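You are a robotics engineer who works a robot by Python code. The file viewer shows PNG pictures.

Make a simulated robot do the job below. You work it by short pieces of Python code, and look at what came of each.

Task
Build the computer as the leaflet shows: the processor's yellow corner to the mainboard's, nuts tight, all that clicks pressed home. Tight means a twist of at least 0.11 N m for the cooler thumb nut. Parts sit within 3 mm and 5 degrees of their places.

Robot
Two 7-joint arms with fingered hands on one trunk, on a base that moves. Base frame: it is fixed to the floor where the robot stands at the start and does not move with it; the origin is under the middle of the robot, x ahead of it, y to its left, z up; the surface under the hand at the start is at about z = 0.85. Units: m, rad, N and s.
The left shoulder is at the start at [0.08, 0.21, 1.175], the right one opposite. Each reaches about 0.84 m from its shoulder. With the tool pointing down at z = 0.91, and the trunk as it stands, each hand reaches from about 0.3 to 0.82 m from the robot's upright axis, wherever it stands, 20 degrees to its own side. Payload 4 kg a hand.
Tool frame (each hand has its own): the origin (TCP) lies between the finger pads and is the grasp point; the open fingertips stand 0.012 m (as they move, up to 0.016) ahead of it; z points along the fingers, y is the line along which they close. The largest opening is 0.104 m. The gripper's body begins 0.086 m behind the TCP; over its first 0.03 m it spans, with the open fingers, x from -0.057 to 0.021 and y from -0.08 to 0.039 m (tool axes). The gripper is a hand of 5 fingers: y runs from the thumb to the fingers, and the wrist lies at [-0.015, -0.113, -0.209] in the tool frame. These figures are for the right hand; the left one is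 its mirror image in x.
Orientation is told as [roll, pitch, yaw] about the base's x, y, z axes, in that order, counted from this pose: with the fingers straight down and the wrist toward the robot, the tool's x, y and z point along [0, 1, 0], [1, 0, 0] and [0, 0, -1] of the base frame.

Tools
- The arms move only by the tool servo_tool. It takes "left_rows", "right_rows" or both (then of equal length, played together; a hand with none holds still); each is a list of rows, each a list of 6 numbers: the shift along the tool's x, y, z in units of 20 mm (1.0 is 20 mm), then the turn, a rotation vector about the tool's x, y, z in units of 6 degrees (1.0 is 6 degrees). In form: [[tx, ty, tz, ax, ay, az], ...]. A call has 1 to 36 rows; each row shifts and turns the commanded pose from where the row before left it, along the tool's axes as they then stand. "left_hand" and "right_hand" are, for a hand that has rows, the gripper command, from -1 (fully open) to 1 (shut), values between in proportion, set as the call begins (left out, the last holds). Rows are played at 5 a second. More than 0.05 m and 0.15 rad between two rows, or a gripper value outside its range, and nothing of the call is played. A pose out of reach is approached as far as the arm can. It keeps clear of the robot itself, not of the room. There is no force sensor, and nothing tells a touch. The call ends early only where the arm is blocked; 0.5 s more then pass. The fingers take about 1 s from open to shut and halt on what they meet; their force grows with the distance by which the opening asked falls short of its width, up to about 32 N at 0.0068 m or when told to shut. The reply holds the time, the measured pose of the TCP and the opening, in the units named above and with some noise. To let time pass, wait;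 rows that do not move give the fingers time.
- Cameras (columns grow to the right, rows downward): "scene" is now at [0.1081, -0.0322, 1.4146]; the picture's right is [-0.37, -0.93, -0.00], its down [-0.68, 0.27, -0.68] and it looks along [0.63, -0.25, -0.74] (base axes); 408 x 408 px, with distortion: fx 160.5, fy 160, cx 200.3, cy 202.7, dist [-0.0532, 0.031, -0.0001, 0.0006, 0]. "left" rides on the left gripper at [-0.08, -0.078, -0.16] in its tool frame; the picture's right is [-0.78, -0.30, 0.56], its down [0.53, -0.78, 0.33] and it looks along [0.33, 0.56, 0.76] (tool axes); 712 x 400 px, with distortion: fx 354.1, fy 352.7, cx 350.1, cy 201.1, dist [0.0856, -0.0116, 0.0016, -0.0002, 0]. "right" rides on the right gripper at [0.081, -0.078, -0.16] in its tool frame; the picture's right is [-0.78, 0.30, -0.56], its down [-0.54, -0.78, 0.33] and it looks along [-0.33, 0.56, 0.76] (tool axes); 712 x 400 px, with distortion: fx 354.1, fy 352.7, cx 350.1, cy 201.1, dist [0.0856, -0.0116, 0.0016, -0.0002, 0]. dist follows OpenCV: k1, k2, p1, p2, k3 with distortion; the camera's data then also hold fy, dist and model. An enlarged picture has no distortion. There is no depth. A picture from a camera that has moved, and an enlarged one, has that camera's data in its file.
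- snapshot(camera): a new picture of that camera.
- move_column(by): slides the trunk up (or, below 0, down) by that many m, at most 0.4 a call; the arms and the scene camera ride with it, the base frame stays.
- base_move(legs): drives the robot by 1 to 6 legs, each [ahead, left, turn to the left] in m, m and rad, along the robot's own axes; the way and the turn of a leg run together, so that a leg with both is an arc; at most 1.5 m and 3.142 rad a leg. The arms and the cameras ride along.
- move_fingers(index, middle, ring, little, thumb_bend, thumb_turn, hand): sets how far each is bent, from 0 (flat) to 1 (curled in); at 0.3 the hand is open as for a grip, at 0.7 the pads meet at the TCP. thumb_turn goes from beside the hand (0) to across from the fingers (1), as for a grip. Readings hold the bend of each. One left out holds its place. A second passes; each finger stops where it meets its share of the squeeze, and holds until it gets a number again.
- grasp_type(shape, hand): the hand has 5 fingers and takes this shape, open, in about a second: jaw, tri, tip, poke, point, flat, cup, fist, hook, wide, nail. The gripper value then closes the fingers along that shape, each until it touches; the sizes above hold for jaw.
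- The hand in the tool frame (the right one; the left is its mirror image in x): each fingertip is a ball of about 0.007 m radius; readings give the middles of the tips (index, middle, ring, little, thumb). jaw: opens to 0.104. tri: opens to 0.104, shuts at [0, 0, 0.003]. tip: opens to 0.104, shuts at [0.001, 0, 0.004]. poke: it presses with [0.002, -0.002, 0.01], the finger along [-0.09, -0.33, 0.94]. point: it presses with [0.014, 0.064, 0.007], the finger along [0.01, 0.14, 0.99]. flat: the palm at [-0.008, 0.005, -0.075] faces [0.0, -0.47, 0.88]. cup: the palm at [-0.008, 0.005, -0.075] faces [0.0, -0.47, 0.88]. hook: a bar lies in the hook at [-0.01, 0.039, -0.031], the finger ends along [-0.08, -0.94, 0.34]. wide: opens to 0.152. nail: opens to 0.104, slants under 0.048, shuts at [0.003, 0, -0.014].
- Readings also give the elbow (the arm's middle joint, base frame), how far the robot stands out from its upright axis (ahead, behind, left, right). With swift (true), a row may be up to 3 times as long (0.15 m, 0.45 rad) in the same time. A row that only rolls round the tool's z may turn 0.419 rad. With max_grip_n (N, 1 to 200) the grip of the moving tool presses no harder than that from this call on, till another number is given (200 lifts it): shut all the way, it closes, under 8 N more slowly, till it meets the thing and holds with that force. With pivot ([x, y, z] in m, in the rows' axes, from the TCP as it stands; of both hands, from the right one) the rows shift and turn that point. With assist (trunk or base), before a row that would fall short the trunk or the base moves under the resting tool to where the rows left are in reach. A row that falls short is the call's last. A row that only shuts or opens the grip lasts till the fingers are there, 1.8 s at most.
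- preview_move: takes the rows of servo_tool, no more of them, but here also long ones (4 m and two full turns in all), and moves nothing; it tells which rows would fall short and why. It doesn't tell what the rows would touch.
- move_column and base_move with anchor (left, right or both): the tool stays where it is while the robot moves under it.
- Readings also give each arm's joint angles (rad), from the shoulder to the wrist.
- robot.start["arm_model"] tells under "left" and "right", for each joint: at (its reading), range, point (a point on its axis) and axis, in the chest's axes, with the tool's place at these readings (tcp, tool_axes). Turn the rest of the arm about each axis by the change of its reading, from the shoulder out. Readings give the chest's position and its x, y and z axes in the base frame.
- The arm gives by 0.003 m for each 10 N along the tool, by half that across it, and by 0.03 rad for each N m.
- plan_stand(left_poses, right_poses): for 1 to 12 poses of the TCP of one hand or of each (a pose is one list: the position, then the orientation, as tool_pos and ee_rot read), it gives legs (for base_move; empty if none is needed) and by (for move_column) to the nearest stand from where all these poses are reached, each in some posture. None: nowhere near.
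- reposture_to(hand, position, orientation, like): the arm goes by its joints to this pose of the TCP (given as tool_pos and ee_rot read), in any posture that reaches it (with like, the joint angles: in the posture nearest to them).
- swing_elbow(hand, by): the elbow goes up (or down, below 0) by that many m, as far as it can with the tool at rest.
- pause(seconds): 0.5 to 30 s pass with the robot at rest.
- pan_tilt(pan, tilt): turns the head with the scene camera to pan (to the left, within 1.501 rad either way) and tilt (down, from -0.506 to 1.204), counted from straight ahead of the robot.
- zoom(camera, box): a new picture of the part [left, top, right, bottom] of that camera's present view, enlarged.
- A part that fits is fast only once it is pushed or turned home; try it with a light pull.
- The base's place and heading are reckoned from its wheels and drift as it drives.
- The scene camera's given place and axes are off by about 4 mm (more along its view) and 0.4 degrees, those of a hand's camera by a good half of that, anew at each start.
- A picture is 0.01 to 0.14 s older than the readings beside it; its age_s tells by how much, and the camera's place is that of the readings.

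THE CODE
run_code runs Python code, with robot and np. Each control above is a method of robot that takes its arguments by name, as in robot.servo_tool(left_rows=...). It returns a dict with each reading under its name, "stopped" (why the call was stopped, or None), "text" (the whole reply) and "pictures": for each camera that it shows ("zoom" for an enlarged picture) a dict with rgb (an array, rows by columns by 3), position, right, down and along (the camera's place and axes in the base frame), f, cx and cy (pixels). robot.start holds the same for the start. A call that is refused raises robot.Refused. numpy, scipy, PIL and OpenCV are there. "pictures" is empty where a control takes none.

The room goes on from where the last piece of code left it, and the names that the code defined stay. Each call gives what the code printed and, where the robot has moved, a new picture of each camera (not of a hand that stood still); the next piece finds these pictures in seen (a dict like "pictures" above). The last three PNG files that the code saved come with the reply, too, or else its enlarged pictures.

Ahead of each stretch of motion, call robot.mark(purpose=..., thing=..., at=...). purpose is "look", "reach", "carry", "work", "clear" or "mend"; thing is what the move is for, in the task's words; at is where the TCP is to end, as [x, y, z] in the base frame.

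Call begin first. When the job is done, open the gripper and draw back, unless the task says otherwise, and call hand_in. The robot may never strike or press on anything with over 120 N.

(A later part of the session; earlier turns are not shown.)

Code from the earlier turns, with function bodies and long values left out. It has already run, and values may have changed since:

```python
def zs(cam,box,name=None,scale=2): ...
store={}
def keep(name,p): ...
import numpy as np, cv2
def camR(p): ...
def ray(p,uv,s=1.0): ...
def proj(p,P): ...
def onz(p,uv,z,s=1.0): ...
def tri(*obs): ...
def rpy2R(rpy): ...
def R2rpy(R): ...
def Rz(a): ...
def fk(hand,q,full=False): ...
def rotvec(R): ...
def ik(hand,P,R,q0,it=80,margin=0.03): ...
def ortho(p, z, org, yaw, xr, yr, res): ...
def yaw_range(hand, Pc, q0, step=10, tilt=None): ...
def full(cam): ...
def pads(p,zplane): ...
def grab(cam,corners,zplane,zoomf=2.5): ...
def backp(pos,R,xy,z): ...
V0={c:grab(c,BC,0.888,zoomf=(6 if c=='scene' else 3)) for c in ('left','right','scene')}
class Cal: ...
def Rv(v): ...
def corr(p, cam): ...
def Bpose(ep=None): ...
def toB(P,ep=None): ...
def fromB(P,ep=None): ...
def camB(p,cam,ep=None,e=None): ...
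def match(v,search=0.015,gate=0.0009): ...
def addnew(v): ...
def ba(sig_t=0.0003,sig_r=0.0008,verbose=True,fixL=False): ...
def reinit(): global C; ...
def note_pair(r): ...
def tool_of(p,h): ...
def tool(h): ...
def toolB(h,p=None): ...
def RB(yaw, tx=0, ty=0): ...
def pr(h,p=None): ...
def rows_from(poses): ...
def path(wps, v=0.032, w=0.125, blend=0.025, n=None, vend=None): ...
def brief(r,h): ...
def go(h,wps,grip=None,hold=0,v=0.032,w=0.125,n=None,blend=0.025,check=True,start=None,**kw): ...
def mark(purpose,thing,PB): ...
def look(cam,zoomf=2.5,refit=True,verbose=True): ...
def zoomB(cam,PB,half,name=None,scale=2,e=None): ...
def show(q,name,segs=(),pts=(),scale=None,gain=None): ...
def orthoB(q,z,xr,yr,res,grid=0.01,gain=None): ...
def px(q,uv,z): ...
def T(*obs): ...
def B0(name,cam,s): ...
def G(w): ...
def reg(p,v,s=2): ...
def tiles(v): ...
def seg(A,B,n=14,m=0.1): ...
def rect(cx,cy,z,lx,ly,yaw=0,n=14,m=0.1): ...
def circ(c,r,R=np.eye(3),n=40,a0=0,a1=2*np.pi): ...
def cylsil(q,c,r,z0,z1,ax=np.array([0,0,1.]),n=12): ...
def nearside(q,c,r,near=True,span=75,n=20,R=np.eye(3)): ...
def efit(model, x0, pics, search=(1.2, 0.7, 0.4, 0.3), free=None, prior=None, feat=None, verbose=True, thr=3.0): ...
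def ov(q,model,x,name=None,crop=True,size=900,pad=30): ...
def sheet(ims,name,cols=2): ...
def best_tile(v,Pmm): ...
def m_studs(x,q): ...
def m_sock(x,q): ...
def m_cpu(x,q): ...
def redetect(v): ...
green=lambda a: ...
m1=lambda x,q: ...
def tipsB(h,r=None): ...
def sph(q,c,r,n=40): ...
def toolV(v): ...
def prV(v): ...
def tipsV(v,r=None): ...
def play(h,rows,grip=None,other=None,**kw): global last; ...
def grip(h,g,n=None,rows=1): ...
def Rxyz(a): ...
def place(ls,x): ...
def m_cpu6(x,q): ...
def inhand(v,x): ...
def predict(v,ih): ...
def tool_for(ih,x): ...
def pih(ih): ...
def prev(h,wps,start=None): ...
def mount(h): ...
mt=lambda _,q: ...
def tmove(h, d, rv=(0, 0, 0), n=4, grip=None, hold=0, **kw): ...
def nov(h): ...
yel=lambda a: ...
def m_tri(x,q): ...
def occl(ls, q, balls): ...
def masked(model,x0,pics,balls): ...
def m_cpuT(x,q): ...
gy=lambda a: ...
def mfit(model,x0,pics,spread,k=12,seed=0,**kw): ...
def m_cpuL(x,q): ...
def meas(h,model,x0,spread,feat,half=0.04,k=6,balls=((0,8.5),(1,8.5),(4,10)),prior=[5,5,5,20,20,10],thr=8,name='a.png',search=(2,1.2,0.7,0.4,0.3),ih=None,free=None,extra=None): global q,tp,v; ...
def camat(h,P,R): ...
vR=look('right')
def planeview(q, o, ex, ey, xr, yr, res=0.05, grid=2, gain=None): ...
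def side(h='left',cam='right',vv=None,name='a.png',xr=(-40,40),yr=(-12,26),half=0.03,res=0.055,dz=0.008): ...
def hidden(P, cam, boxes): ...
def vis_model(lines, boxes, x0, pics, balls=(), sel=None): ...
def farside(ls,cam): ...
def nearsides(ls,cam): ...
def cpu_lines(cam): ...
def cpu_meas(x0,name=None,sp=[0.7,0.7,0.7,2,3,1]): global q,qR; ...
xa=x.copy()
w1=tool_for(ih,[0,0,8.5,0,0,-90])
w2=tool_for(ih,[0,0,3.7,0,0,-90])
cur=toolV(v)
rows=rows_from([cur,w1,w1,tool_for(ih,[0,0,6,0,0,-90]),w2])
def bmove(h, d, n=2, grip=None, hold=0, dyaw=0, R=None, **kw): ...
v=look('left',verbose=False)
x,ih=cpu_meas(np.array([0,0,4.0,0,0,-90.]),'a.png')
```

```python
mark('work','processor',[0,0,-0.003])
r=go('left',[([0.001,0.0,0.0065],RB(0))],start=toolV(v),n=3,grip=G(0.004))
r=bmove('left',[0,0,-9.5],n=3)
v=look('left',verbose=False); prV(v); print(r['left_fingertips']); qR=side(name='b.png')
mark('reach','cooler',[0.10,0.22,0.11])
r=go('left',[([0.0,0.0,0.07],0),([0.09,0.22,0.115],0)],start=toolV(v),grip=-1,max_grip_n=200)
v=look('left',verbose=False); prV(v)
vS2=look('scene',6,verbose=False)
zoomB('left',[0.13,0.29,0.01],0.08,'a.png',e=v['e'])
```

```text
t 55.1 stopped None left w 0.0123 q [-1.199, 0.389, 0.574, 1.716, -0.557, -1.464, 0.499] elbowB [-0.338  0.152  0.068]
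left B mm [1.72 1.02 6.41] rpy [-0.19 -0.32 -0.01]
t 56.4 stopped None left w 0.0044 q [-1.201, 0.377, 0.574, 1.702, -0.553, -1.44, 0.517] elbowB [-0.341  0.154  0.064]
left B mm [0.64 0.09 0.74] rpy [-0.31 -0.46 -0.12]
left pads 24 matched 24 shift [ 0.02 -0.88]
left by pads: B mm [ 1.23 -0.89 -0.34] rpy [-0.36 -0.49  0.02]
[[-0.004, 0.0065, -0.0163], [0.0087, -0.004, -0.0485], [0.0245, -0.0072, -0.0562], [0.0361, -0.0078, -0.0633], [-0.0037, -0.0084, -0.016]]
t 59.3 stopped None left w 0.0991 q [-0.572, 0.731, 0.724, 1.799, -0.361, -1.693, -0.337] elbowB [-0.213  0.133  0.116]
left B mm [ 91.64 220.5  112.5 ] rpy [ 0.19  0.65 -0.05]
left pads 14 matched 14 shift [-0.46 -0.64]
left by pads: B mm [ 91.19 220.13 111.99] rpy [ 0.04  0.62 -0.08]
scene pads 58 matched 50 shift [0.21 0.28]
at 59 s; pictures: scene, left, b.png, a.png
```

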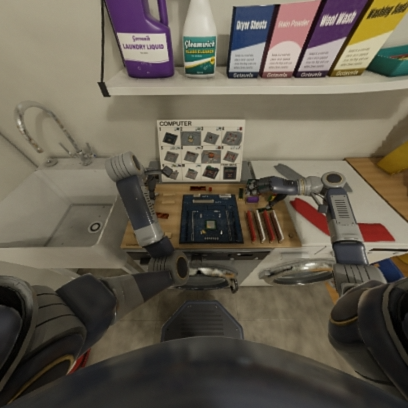

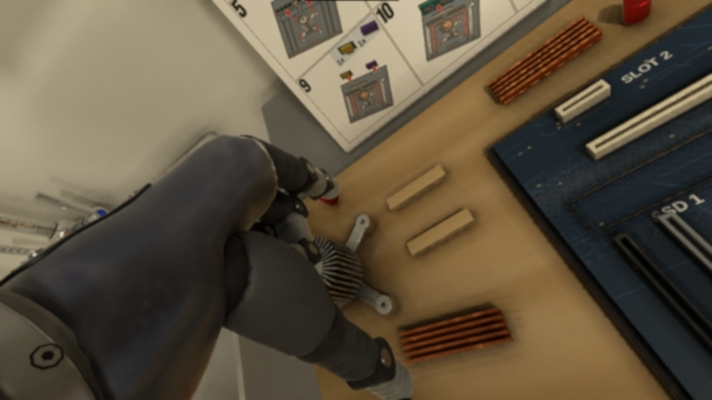

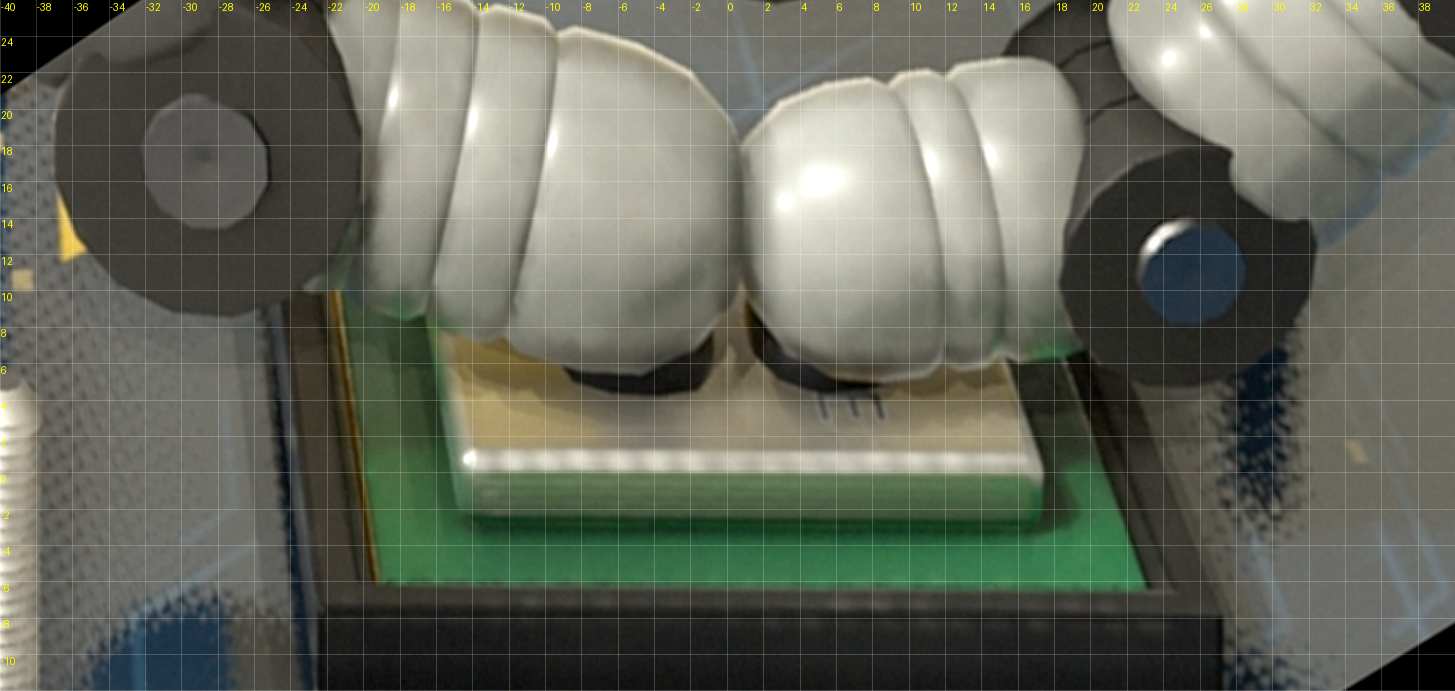

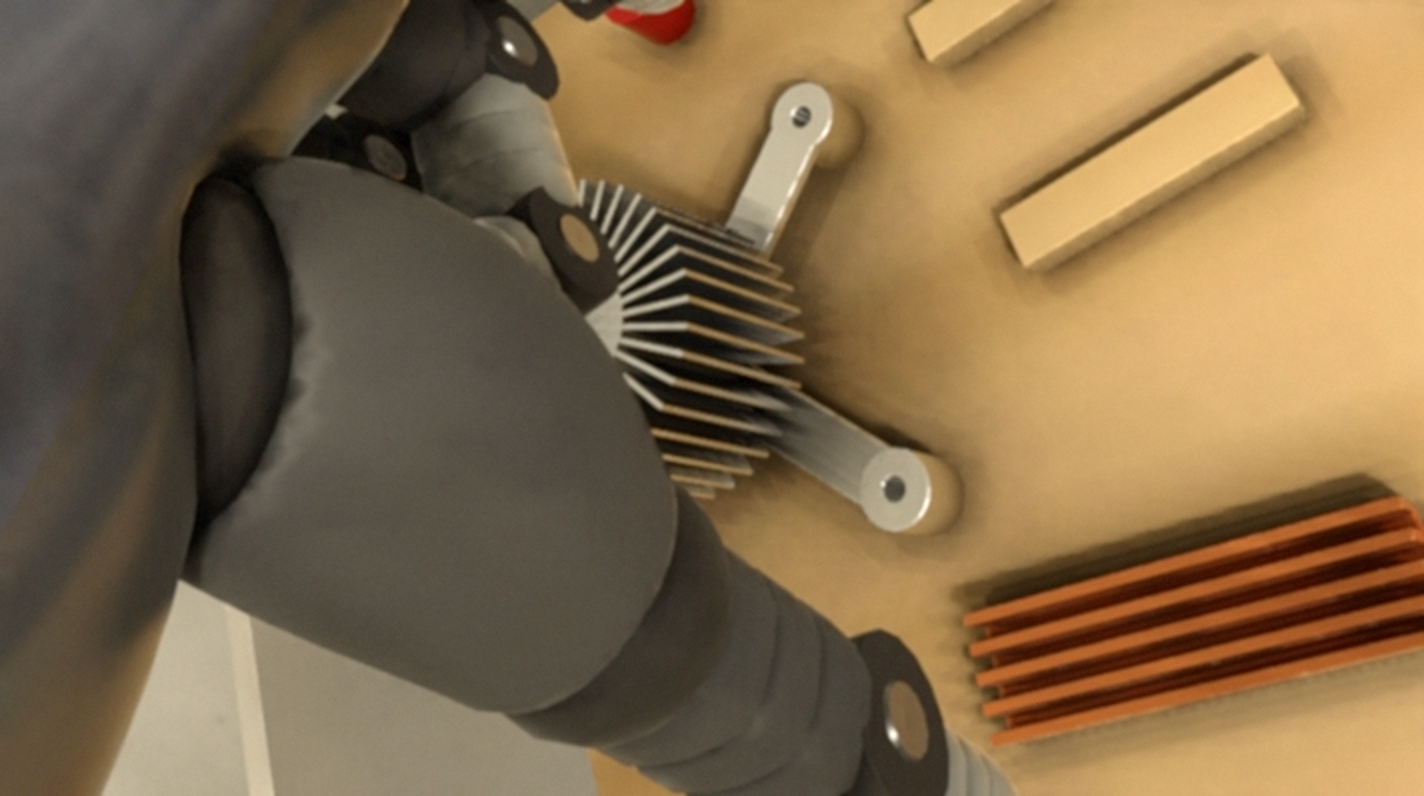

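```python
qK=zoomB('left',[0.13,0.29,0.01],0.07,e=v['e']); vK=v
qKR=zoomB('right',[0.135,0.295,0.015],0.05,'a.png',e=vR['e'])
qKS=zoomB('scene',[0.135,0.295,0.015],0.07,'b.png',2.5,e=vS2['e'])
l1=reg(store['l1'],V0['left'])
show(qK,'c.png')
print(px(l1,(476,301),-0.002)*1e3,px(l1,(468,636),-0.002)*1e3,px(l1,(152,690),-0.002)*1e3)
```

```text
[181.5241 253.3625  -2.    ] [101.9743 264.2852  -2.    ] [112.4488 343.7069  -2.    ]
at 59 s; pictures: a.png, b.png, c.png
```

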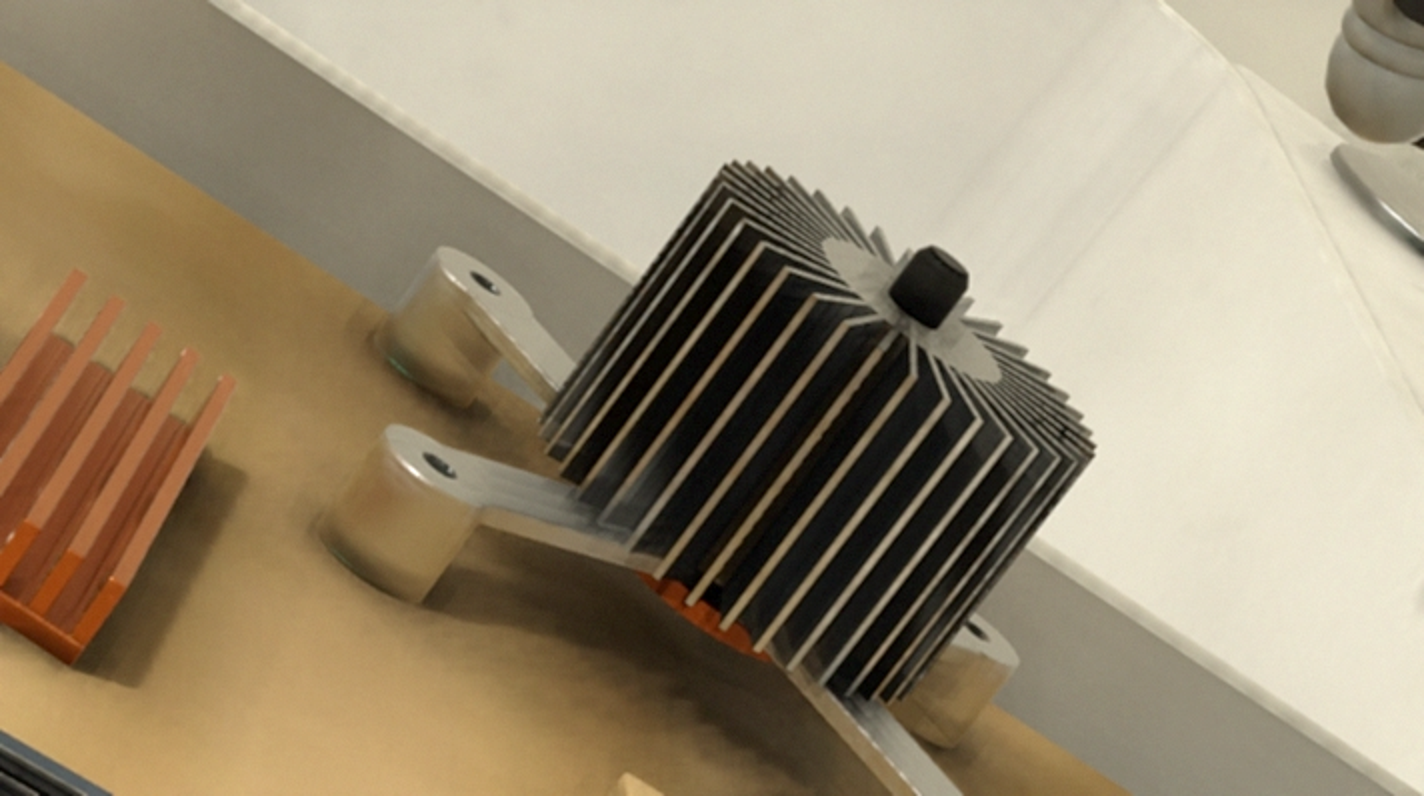

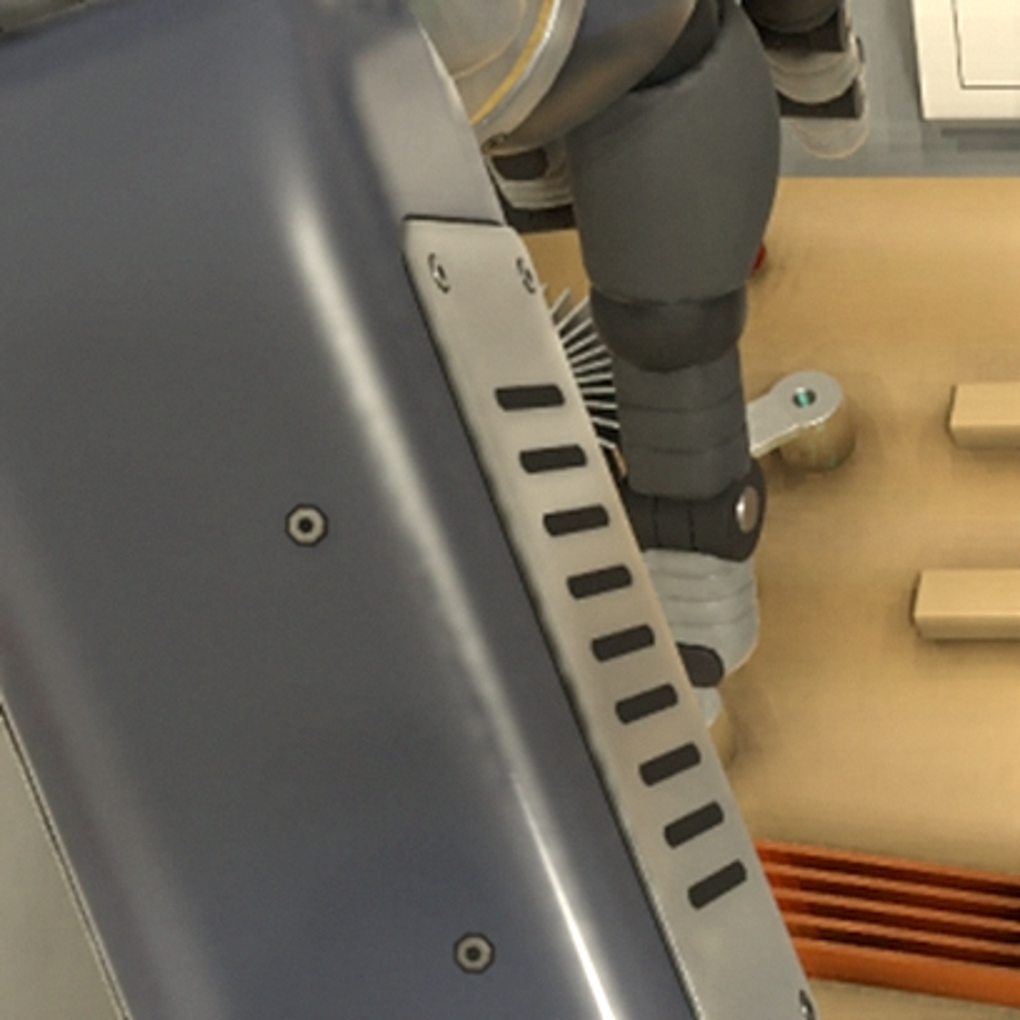

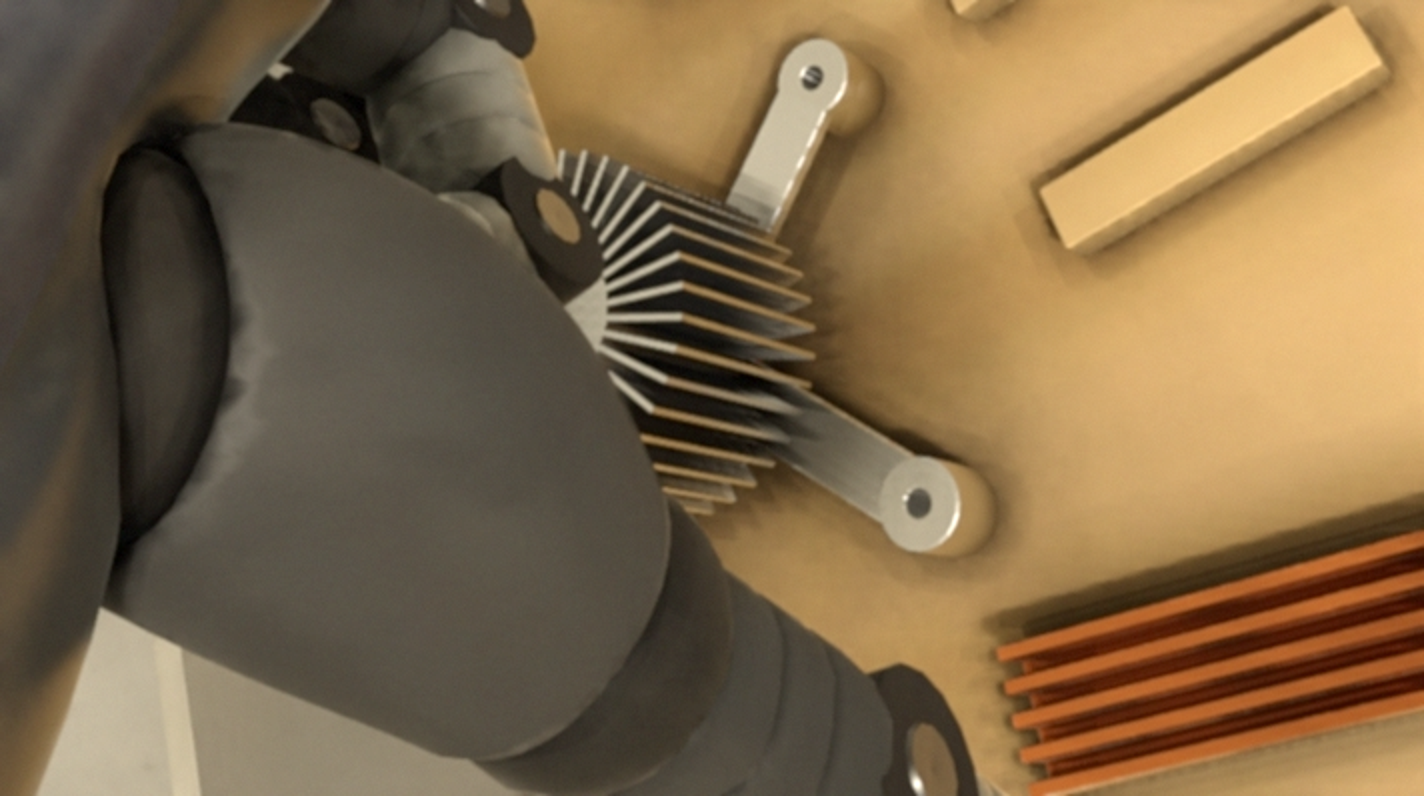

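```python
qK,qKR=reg(qK,vK),reg(qKR,vR)
print('FR',T((qK,(918,502)),(qKR,(440,464)),(l1,(468,636))),'FL',T((qKR,(485,282)),(l1,(152,690))),'BR',T((qK,(812,76)),(l1,(476,301))))
print('peg',T((qKR,(944,257)),(l1,(202,414))),'disc',T((qKR,(912,310)),(l1,(217,427))))
FT=np.array([[40,40,0],[40,-40,0],[-40,-40,0],[-40,40,0.]])
def cool_lines(cam,rh=2.3,rf=7.0,hf=14,side=True):
    out=[]
    for c in FT:
        a=np.arctan2(c[1],c[0])
        out+=[circ(c,rh,n=20),circ(c,rf,n=24,a0=a-2.2,a1=a+2.2)]
        if side: out+=cylsil({'position':cam},c,rf,-hf+1.5,-4,n=6)
    return out
x0=np.array([147,298.5,-2,0,0,-7.7])
BODY=[([-26,-26,0.5],[26,26,42])]
pics=[qK,qKR,l1]
def mk(x,q):
    cam=(q['position']-x[:3])@Rxyz(x[3:6]); ls=cool_lines(cam,x[6],x[7],side=False); c0=(q['position']-x0[:3])@Rxyz(x0[3:6])
    l0=cool_lines(c0,side=False)
    return place([l for l,m in zip(ls,l0) if not hidden(m,c0,BODY).any()],x)
xk=efit(mk,np.r_[x0,2.3,7],pics,search=(1.5,1,0.6,0.4,0.3),free=[0,1,2,5,6,7])
sheet([ov(p,mk,xk,size=750) for p in pics],'a.png')
```

```text
FR (array([102.17, 264.25,  -2.06]), array([0.45, 0.6 , 0.17])) FL (array([113.18, 344.12,  -2.52]), array([0.4, 0.4])) BR (array([180.51, 252.8 ,  -0.58]), array([0.02, 0.02]))
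peg (array([146.08, 297.4 ,  45.71]), array([0.51, 0.51])) disc (array([147.37, 298.8 ,  37.52]), array([0.48, 0.48]))
fit [146.75 298.61  -2.25   0.     0.    -7.61   2.21   7.73] sd [0.04 0.04 0.04 0.03 0.03 0.03] n 290 inl 266
at 59 s; pictures: a.png
```

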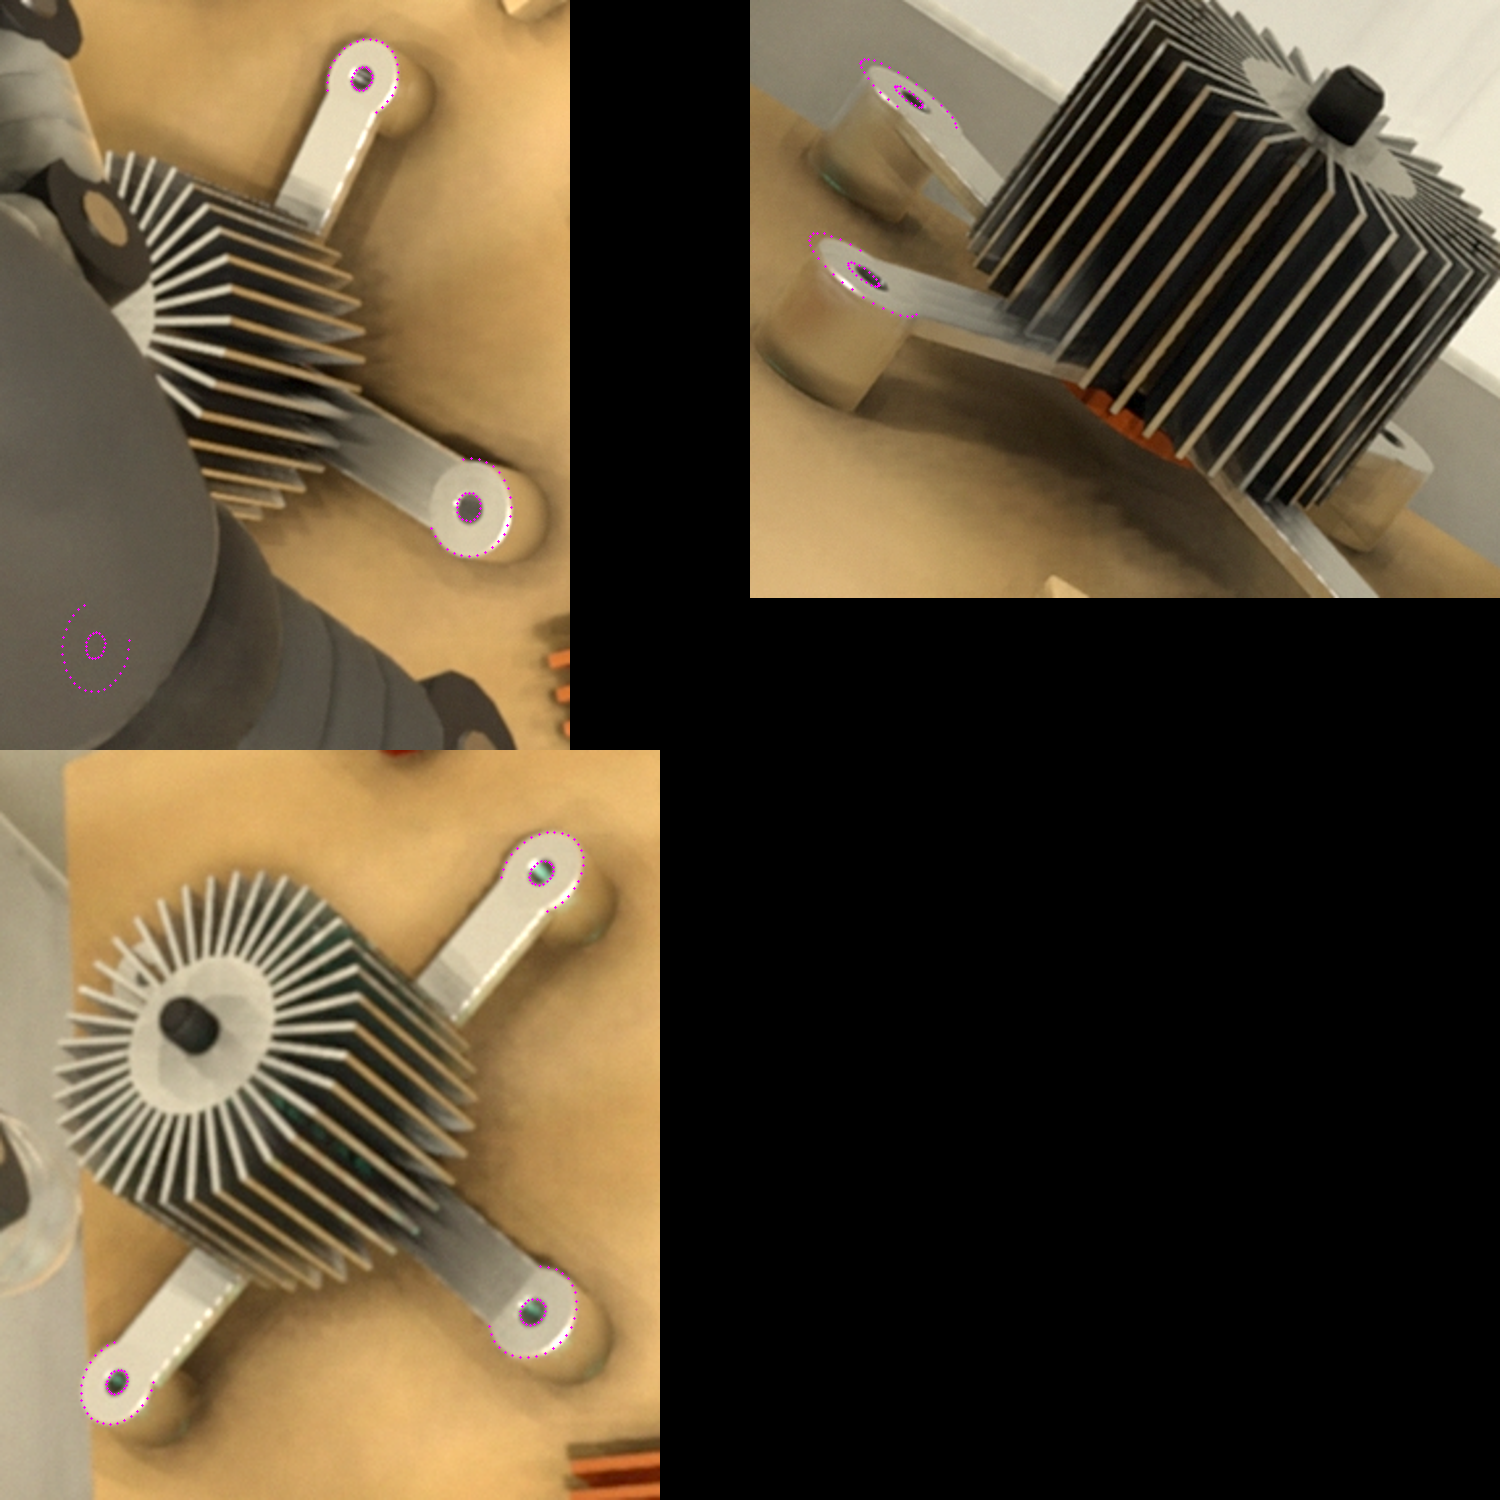

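```python
xk6=xk[:6].copy(); Rg=RB(xk6[5]); Pg=np.array([xk6[0],xk6[1],23.0])*1e-3-Rg@np.array([-0.0004,0.0004,0])
mark('reach','cooler',Pg)
r=robot.grasp_type(shape='tri',hand='left')
r=go('left',[(Pg+[0,0,0.055],Rg),(Pg,Rg)],start=toolV(v),grip=G(0.082),blend=0.015)
v=look('left',verbose=False); prV(v); tp=tipsV(v); print(tp)
q=zoomB('left',Pg,0.075,'a.png',e=v['e'])
qR=zoomB('right',Pg,0.06,'b.png',e=vR['e'])
```

```text
t 62.0 stopped None left w 0.0816 q [-0.314, 0.703, 0.812, 1.466, -0.122, -1.422, -0.656] elbowB [-0.194  0.179  0.112]
left B mm [145.95 301.02  24.14] rpy [ 0.23 -0.25 -7.67]
left pads 2 matched 0 shift [0. 0.]
left by pads: B mm [145.95 301.02  24.14] rpy [ 0.23 -0.25 -7.67]
[[191.9053 285.4605  20.3084]
 [194.7422 303.5414  20.8837]
 [141.5382 326.9214  78.5084]
 [143.1381 337.5696  86.8525]
 [ 97.1847 307.4006  20.5273]]
at 62 s; pictures: scene, left, a.png, b.png
```

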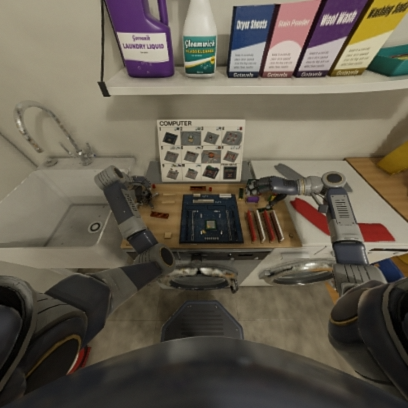

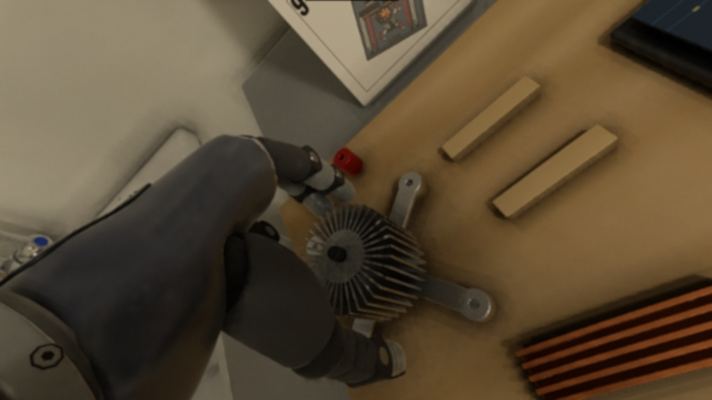

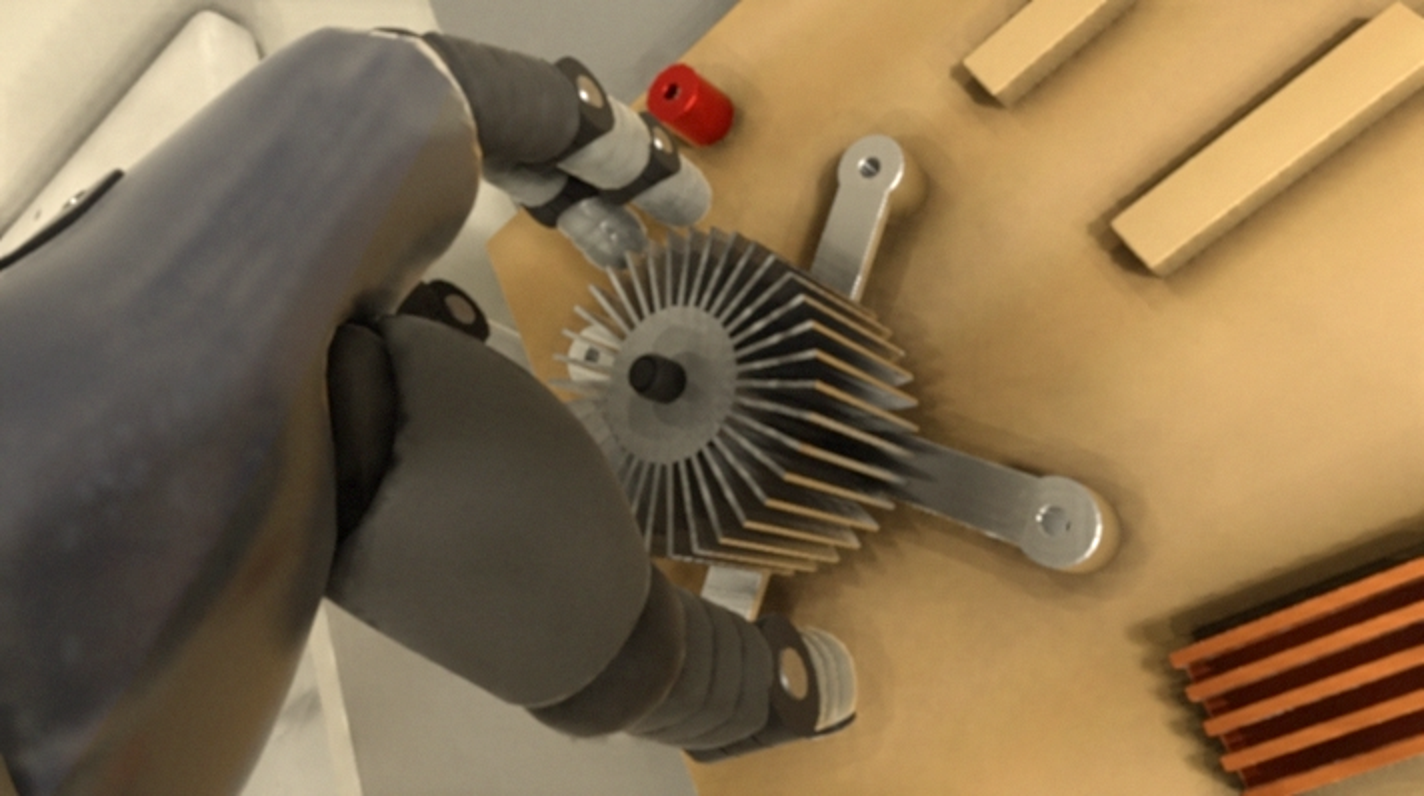

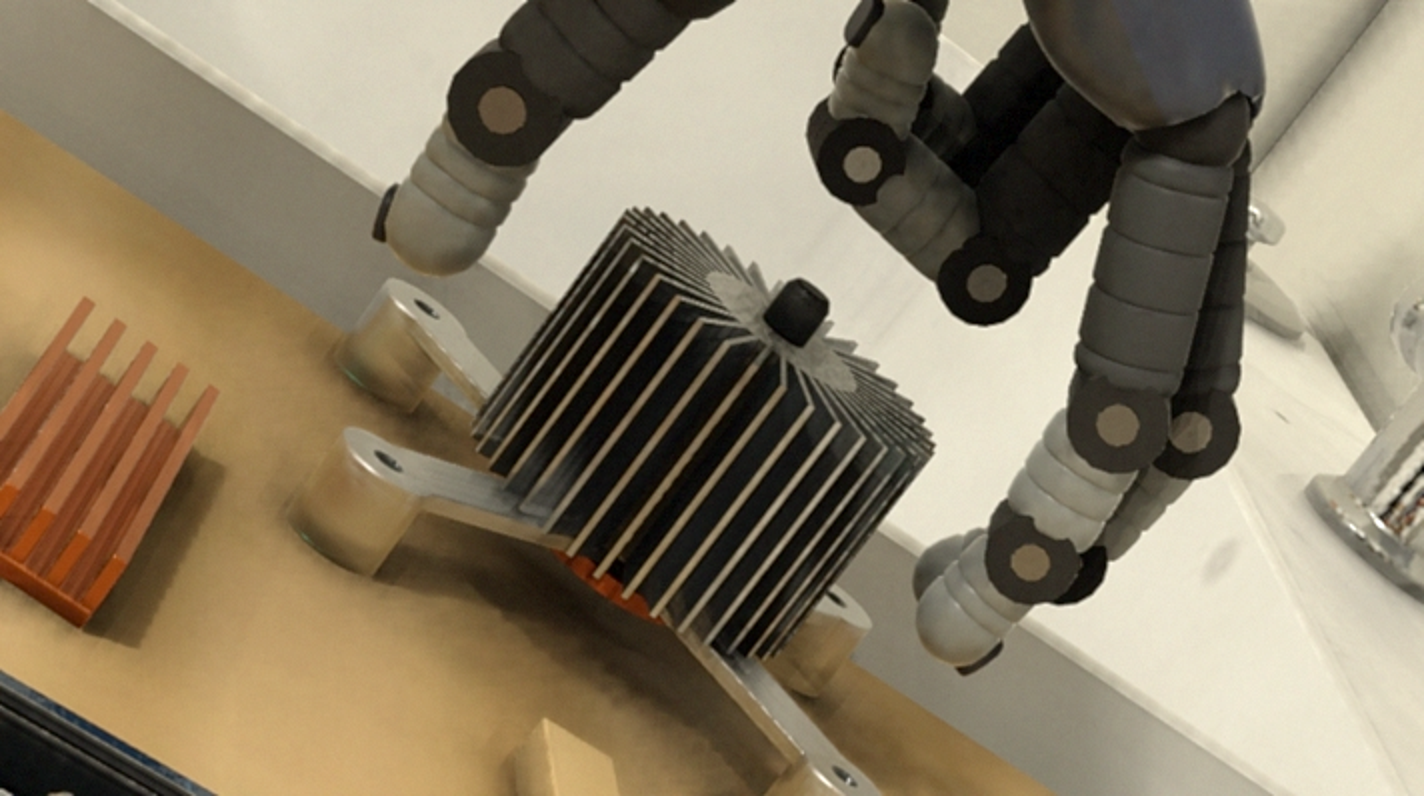

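```python
def cool_lines(cam):
    out=[]
    for c in FT:
        a=np.arctan2(c[1],c[0])
        out+=[circ(c,2.21,n=20),circ(c,7.73,n=24,a0=a-2.2,a1=a+2.2)]
    out+=[circ([0,0,39.8],13.0,n=40)]
    return out
def hand_mask(h,q):
    # rough outline of the palm and thumb in that hand's full picture
    poly=np.array([(0,285),(130,200),(205,135),(270,135),(282,200),(300,270),(335,305),(395,330),(415,400),(0,400)],float)
    if h=='right': poly[:,0]=712-poly[:,0]
    return poly
def vis2(lines,boxes,x0,pics,balls=(),own=True):
    m=vis_model(lines,boxes,x0,pics,balls); mk={}; R=Rxyz(x0[3:6])
    for qq in pics:
        ls=[(l-x0[:3])@R for l in m(x0,qq)]
        if own and qq['cam']!='scene':
            f=dict(robot.start['pictures'][qq['cam']]); 
            for k in ('right','down','along'): f[k]=qq[k]
            f['position']=qq['position']*1e3; poly=hand_mask(qq['cam'],qq).astype(np.float32); o=[]
            for l in ls:
                uv=proj(f,l@R.T+x0[:3]); ok=np.array([cv2.pointPolygonTest(poly,(float(a),float(b)),False)<0 for a,b in uv])
                if ok.sum()>1: o.append(l[ok])
            ls=o
        mk[id(qq['rgb'])]=ls
    return lambda x,q: place(mk[id(q['rgb'])],x)
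BODY=[([-25,-20,0.5],[25,20,39]),([-20,-25,0.5],[20,25,39])]
xd=efit(lambda x,q:[circ([xk6[0],xk6[1],x[0]],x[1],n=40)],[37.5,13],[l1,qKR,qK],search=(1.5,1,0.5,0.3))
DZ,DR=xd[0]-xk6[2],xd[1]
def cool_lines(cam):
    out=[]
    for c in FT:
        a=np.arctan2(c[1],c[0])
        out+=[circ(c,2.21,n=20),circ(c,7.73,n=24,a0=a-2.2,a1=a+2.2)]
    return out+[circ([0,0,DZ],DR,n=40)]
mm=vis2(cool_lines,BODY,xk6,[q])
x=mfit(mm,xk6,[q],[1.5,1.5,1,0,0,0],k=6,search=(2,1.2,0.7,0.4,0.3),thr=6,free=[0,1,2,5]); ih=inhand(v,x); pih(ih)
ov(q,mm,x,'a.png')
```

```text
fit [38.13 14.  ] sd [0.04 0.04] n 82 inl 66
mfit [146.98 297.75  -1.54   0.     0.    -7.58] sd [0.07 0.05 0.15 0.05] inl 112
in hand mm [-3.2   1.34 25.68] rot [-0.23  0.25  0.09]
at 62 s; pictures: a.png
```

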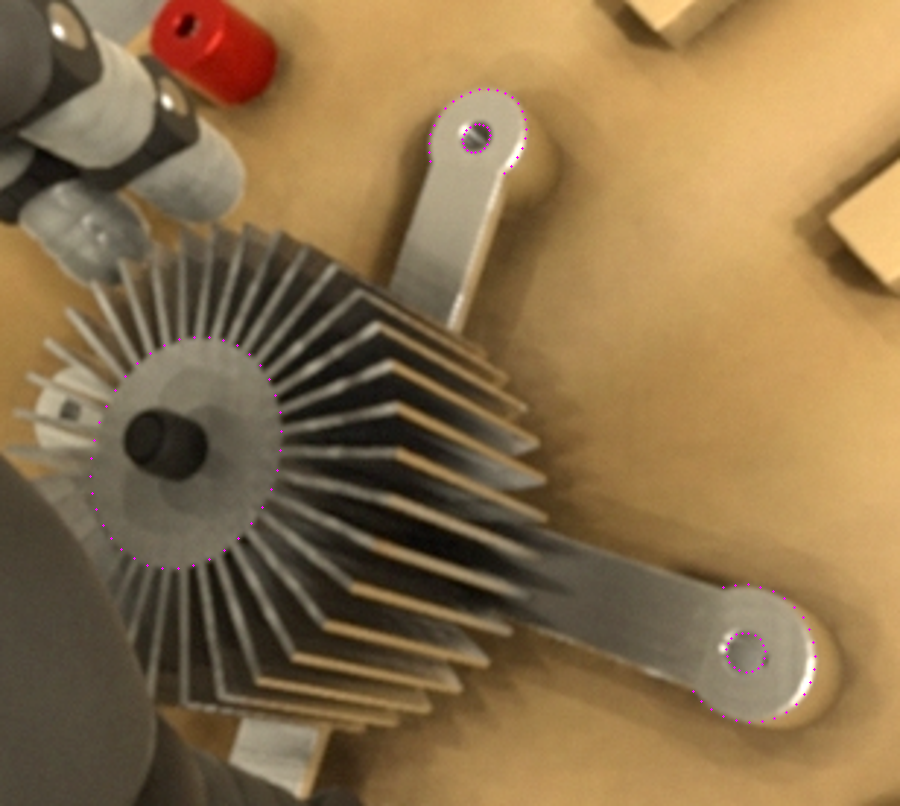

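```python
r=tmove('left',[-2.8,1.5,1.0],n=2,grip=G(0.066))
r=grip('left',1.0,25)
v=nov('left'); tp=tipsV(v)
x0=predict(v,(np.array([-0.4,-0.2,24.7])*1e-3,ih[1])); q=zoomB('left',x0[:3]*1e-3+[0,0,0.012],0.075)
mm=vis2(cool_lines,BODY,x0,[q])
x=mfit(mm,x0,[q],[1.5,1.5,1,1,1,1],k=8,search=(2,1.2,0.7,0.4,0.3),thr=6,prior=[5,5,5,5,5,5]); ih=inhand(v,x); pih(ih)
ov(q,mm,x,'a.png')
```

```text
t 62.9 stopped None left w 0.0638 q [-0.321, 0.702, 0.808, 1.461, -0.126, -1.415, -0.646] elbowB [-0.193  0.175  0.107]
left B mm [147.62 296.35  22.52] rpy [ 0.31 -0.23 -7.76]
t 64.4 stopped None left w 0.0457 q [-0.321, 0.702, 0.808, 1.461, -0.127, -1.415, -0.646] elbowB [-0.193  0.175  0.107]
left B mm [147.76 296.29  22.38] rpy [ 0.31 -0.19 -7.75]
   tips [-0.0095, 0.0297, 0.0038] [0.0091, 0.0304, 0.004] [-0.0001, -0.0352, 0.0031]
mfit [147.17 298.31  -2.3   -0.11  -0.17  -7.96] sd [0.09 0.05 0.16 0.14 0.11 0.07] inl 115
in hand mm [ 1.79 -0.93 24.68] rot [-0.43  0.02 -0.22]
at 64 s; pictures: scene, left, a.png
```

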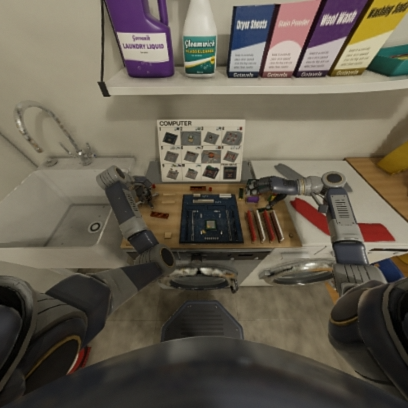

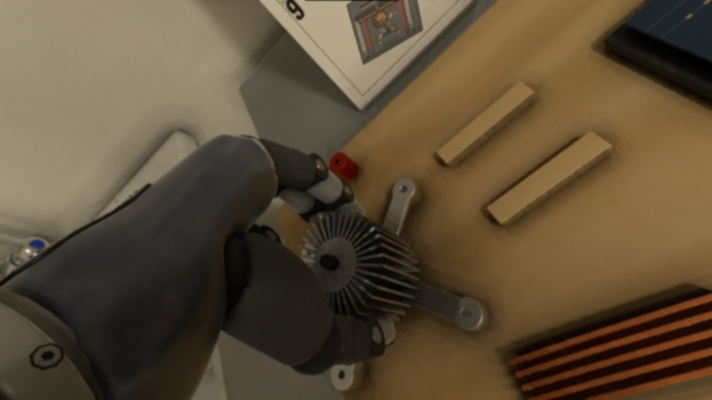

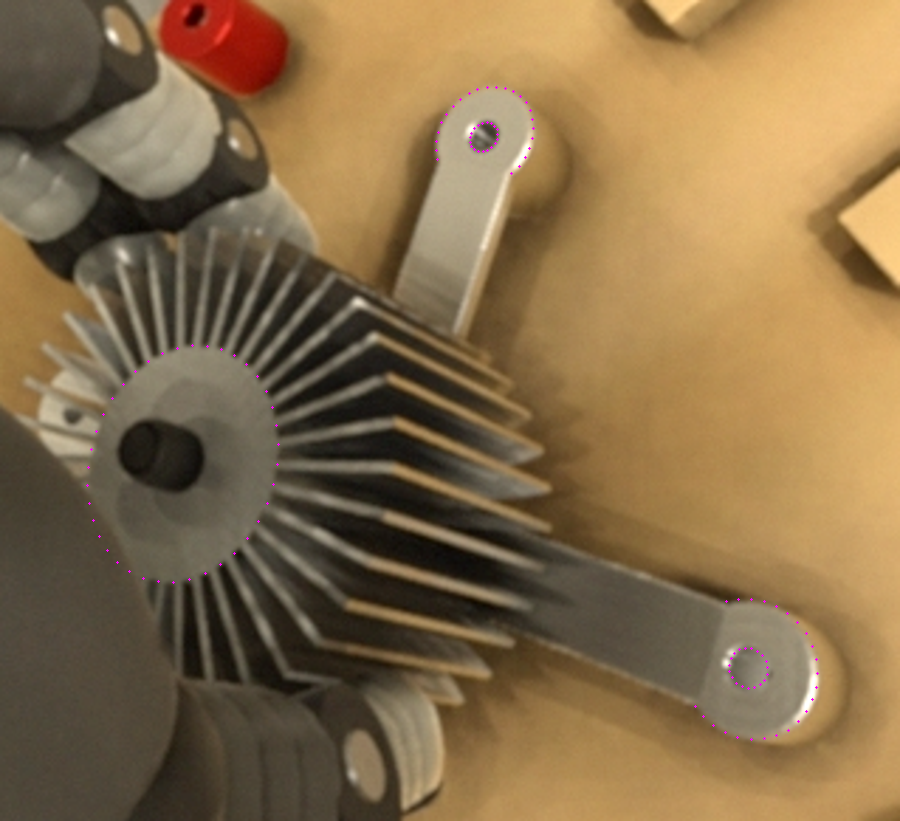

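```python
mark('carry','cooler',tool_for(ih,[0,0,14,0,0,0])[0])
ws=[tool_for(ih,[146,296,52,0,0,-7.9]),tool_for(ih,[0,4,56,0,0,0]),tool_for(ih,[0,0,44,0,0,0])]
r=go('left',ws,start=toolV(v),v=0.03,blend=0.012)
def cool_meas(x0=None,name='a.png',k=6):
    global v,tp,q,qR,ih,x
    v=look('left',verbose=False); prV(v); tp=tipsV(v)
    if x0 is None: x0=predict(v,ih)
    q=zoomB('left',x0[:3]*1e-3+[-0.005,-0.005,0.008],0.075,e=v['e']); qR=zoomB('right',x0[:3]*1e-3+[0,-0.01,0.0],0.05,e=vR['e'])
    mm=vis2(cool_lines,BODY,x0,[q,qR],[(tp[0],9),(tp[1],9),(tp[4],11)])
    x=mfit(mm,x0,[q,qR],[0.8,0.8,0.8,0.7,0.7,0.7],k=k,search=(1.5,1,0.6,0.4,0.3),thr=6,prior=[5,5,5,5,5,5]); ih=inhand(v,x); pih(ih)
    print('feet bottoms minus studs',np.round(place([FT-[0,0,14]],x)[0]-FT,2).tolist())
    st=lambda xx,qq:mm(xx,qq)+[circ(c+[0,0,24.8],1.1,n=10) for c in FT]
    sheet([ov(q,st,x,size=750),ov(qR,st,x,size=850)],name)
cool_meas()
```

```text
t 68.1 stopped None left w 0.0446 q [-1.168, 0.552, 0.545, 1.77, -0.634, -1.637, 0.374] elbowB [-0.318  0.111  0.086]
left B mm [ 3.18 -2.54 70.11] rpy [0.32 0.28 0.24]
left pads 23 matched 23 shift [-1.04  0.82]
left by pads: B mm [ 2.41 -1.48 69.59] rpy [0.39 0.31 0.19]
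mfit [ 0.73  0.44 44.57 -0.67  0.22 -0.14] sd [0.05 0.04 0.04 0.07 0.05 0.06] inl 180
in hand mm [ 1.75 -1.54 25.04] rot [-1.06 -0.1  -0.33]
feet bottoms minus studs [[0.77, 0.17, 29.95], [0.58, 0.18, 30.89], [0.58, 0.37, 31.2], [0.77, 0.37, 30.25]]
at 68 s; pictures: scene, left, a.png
```

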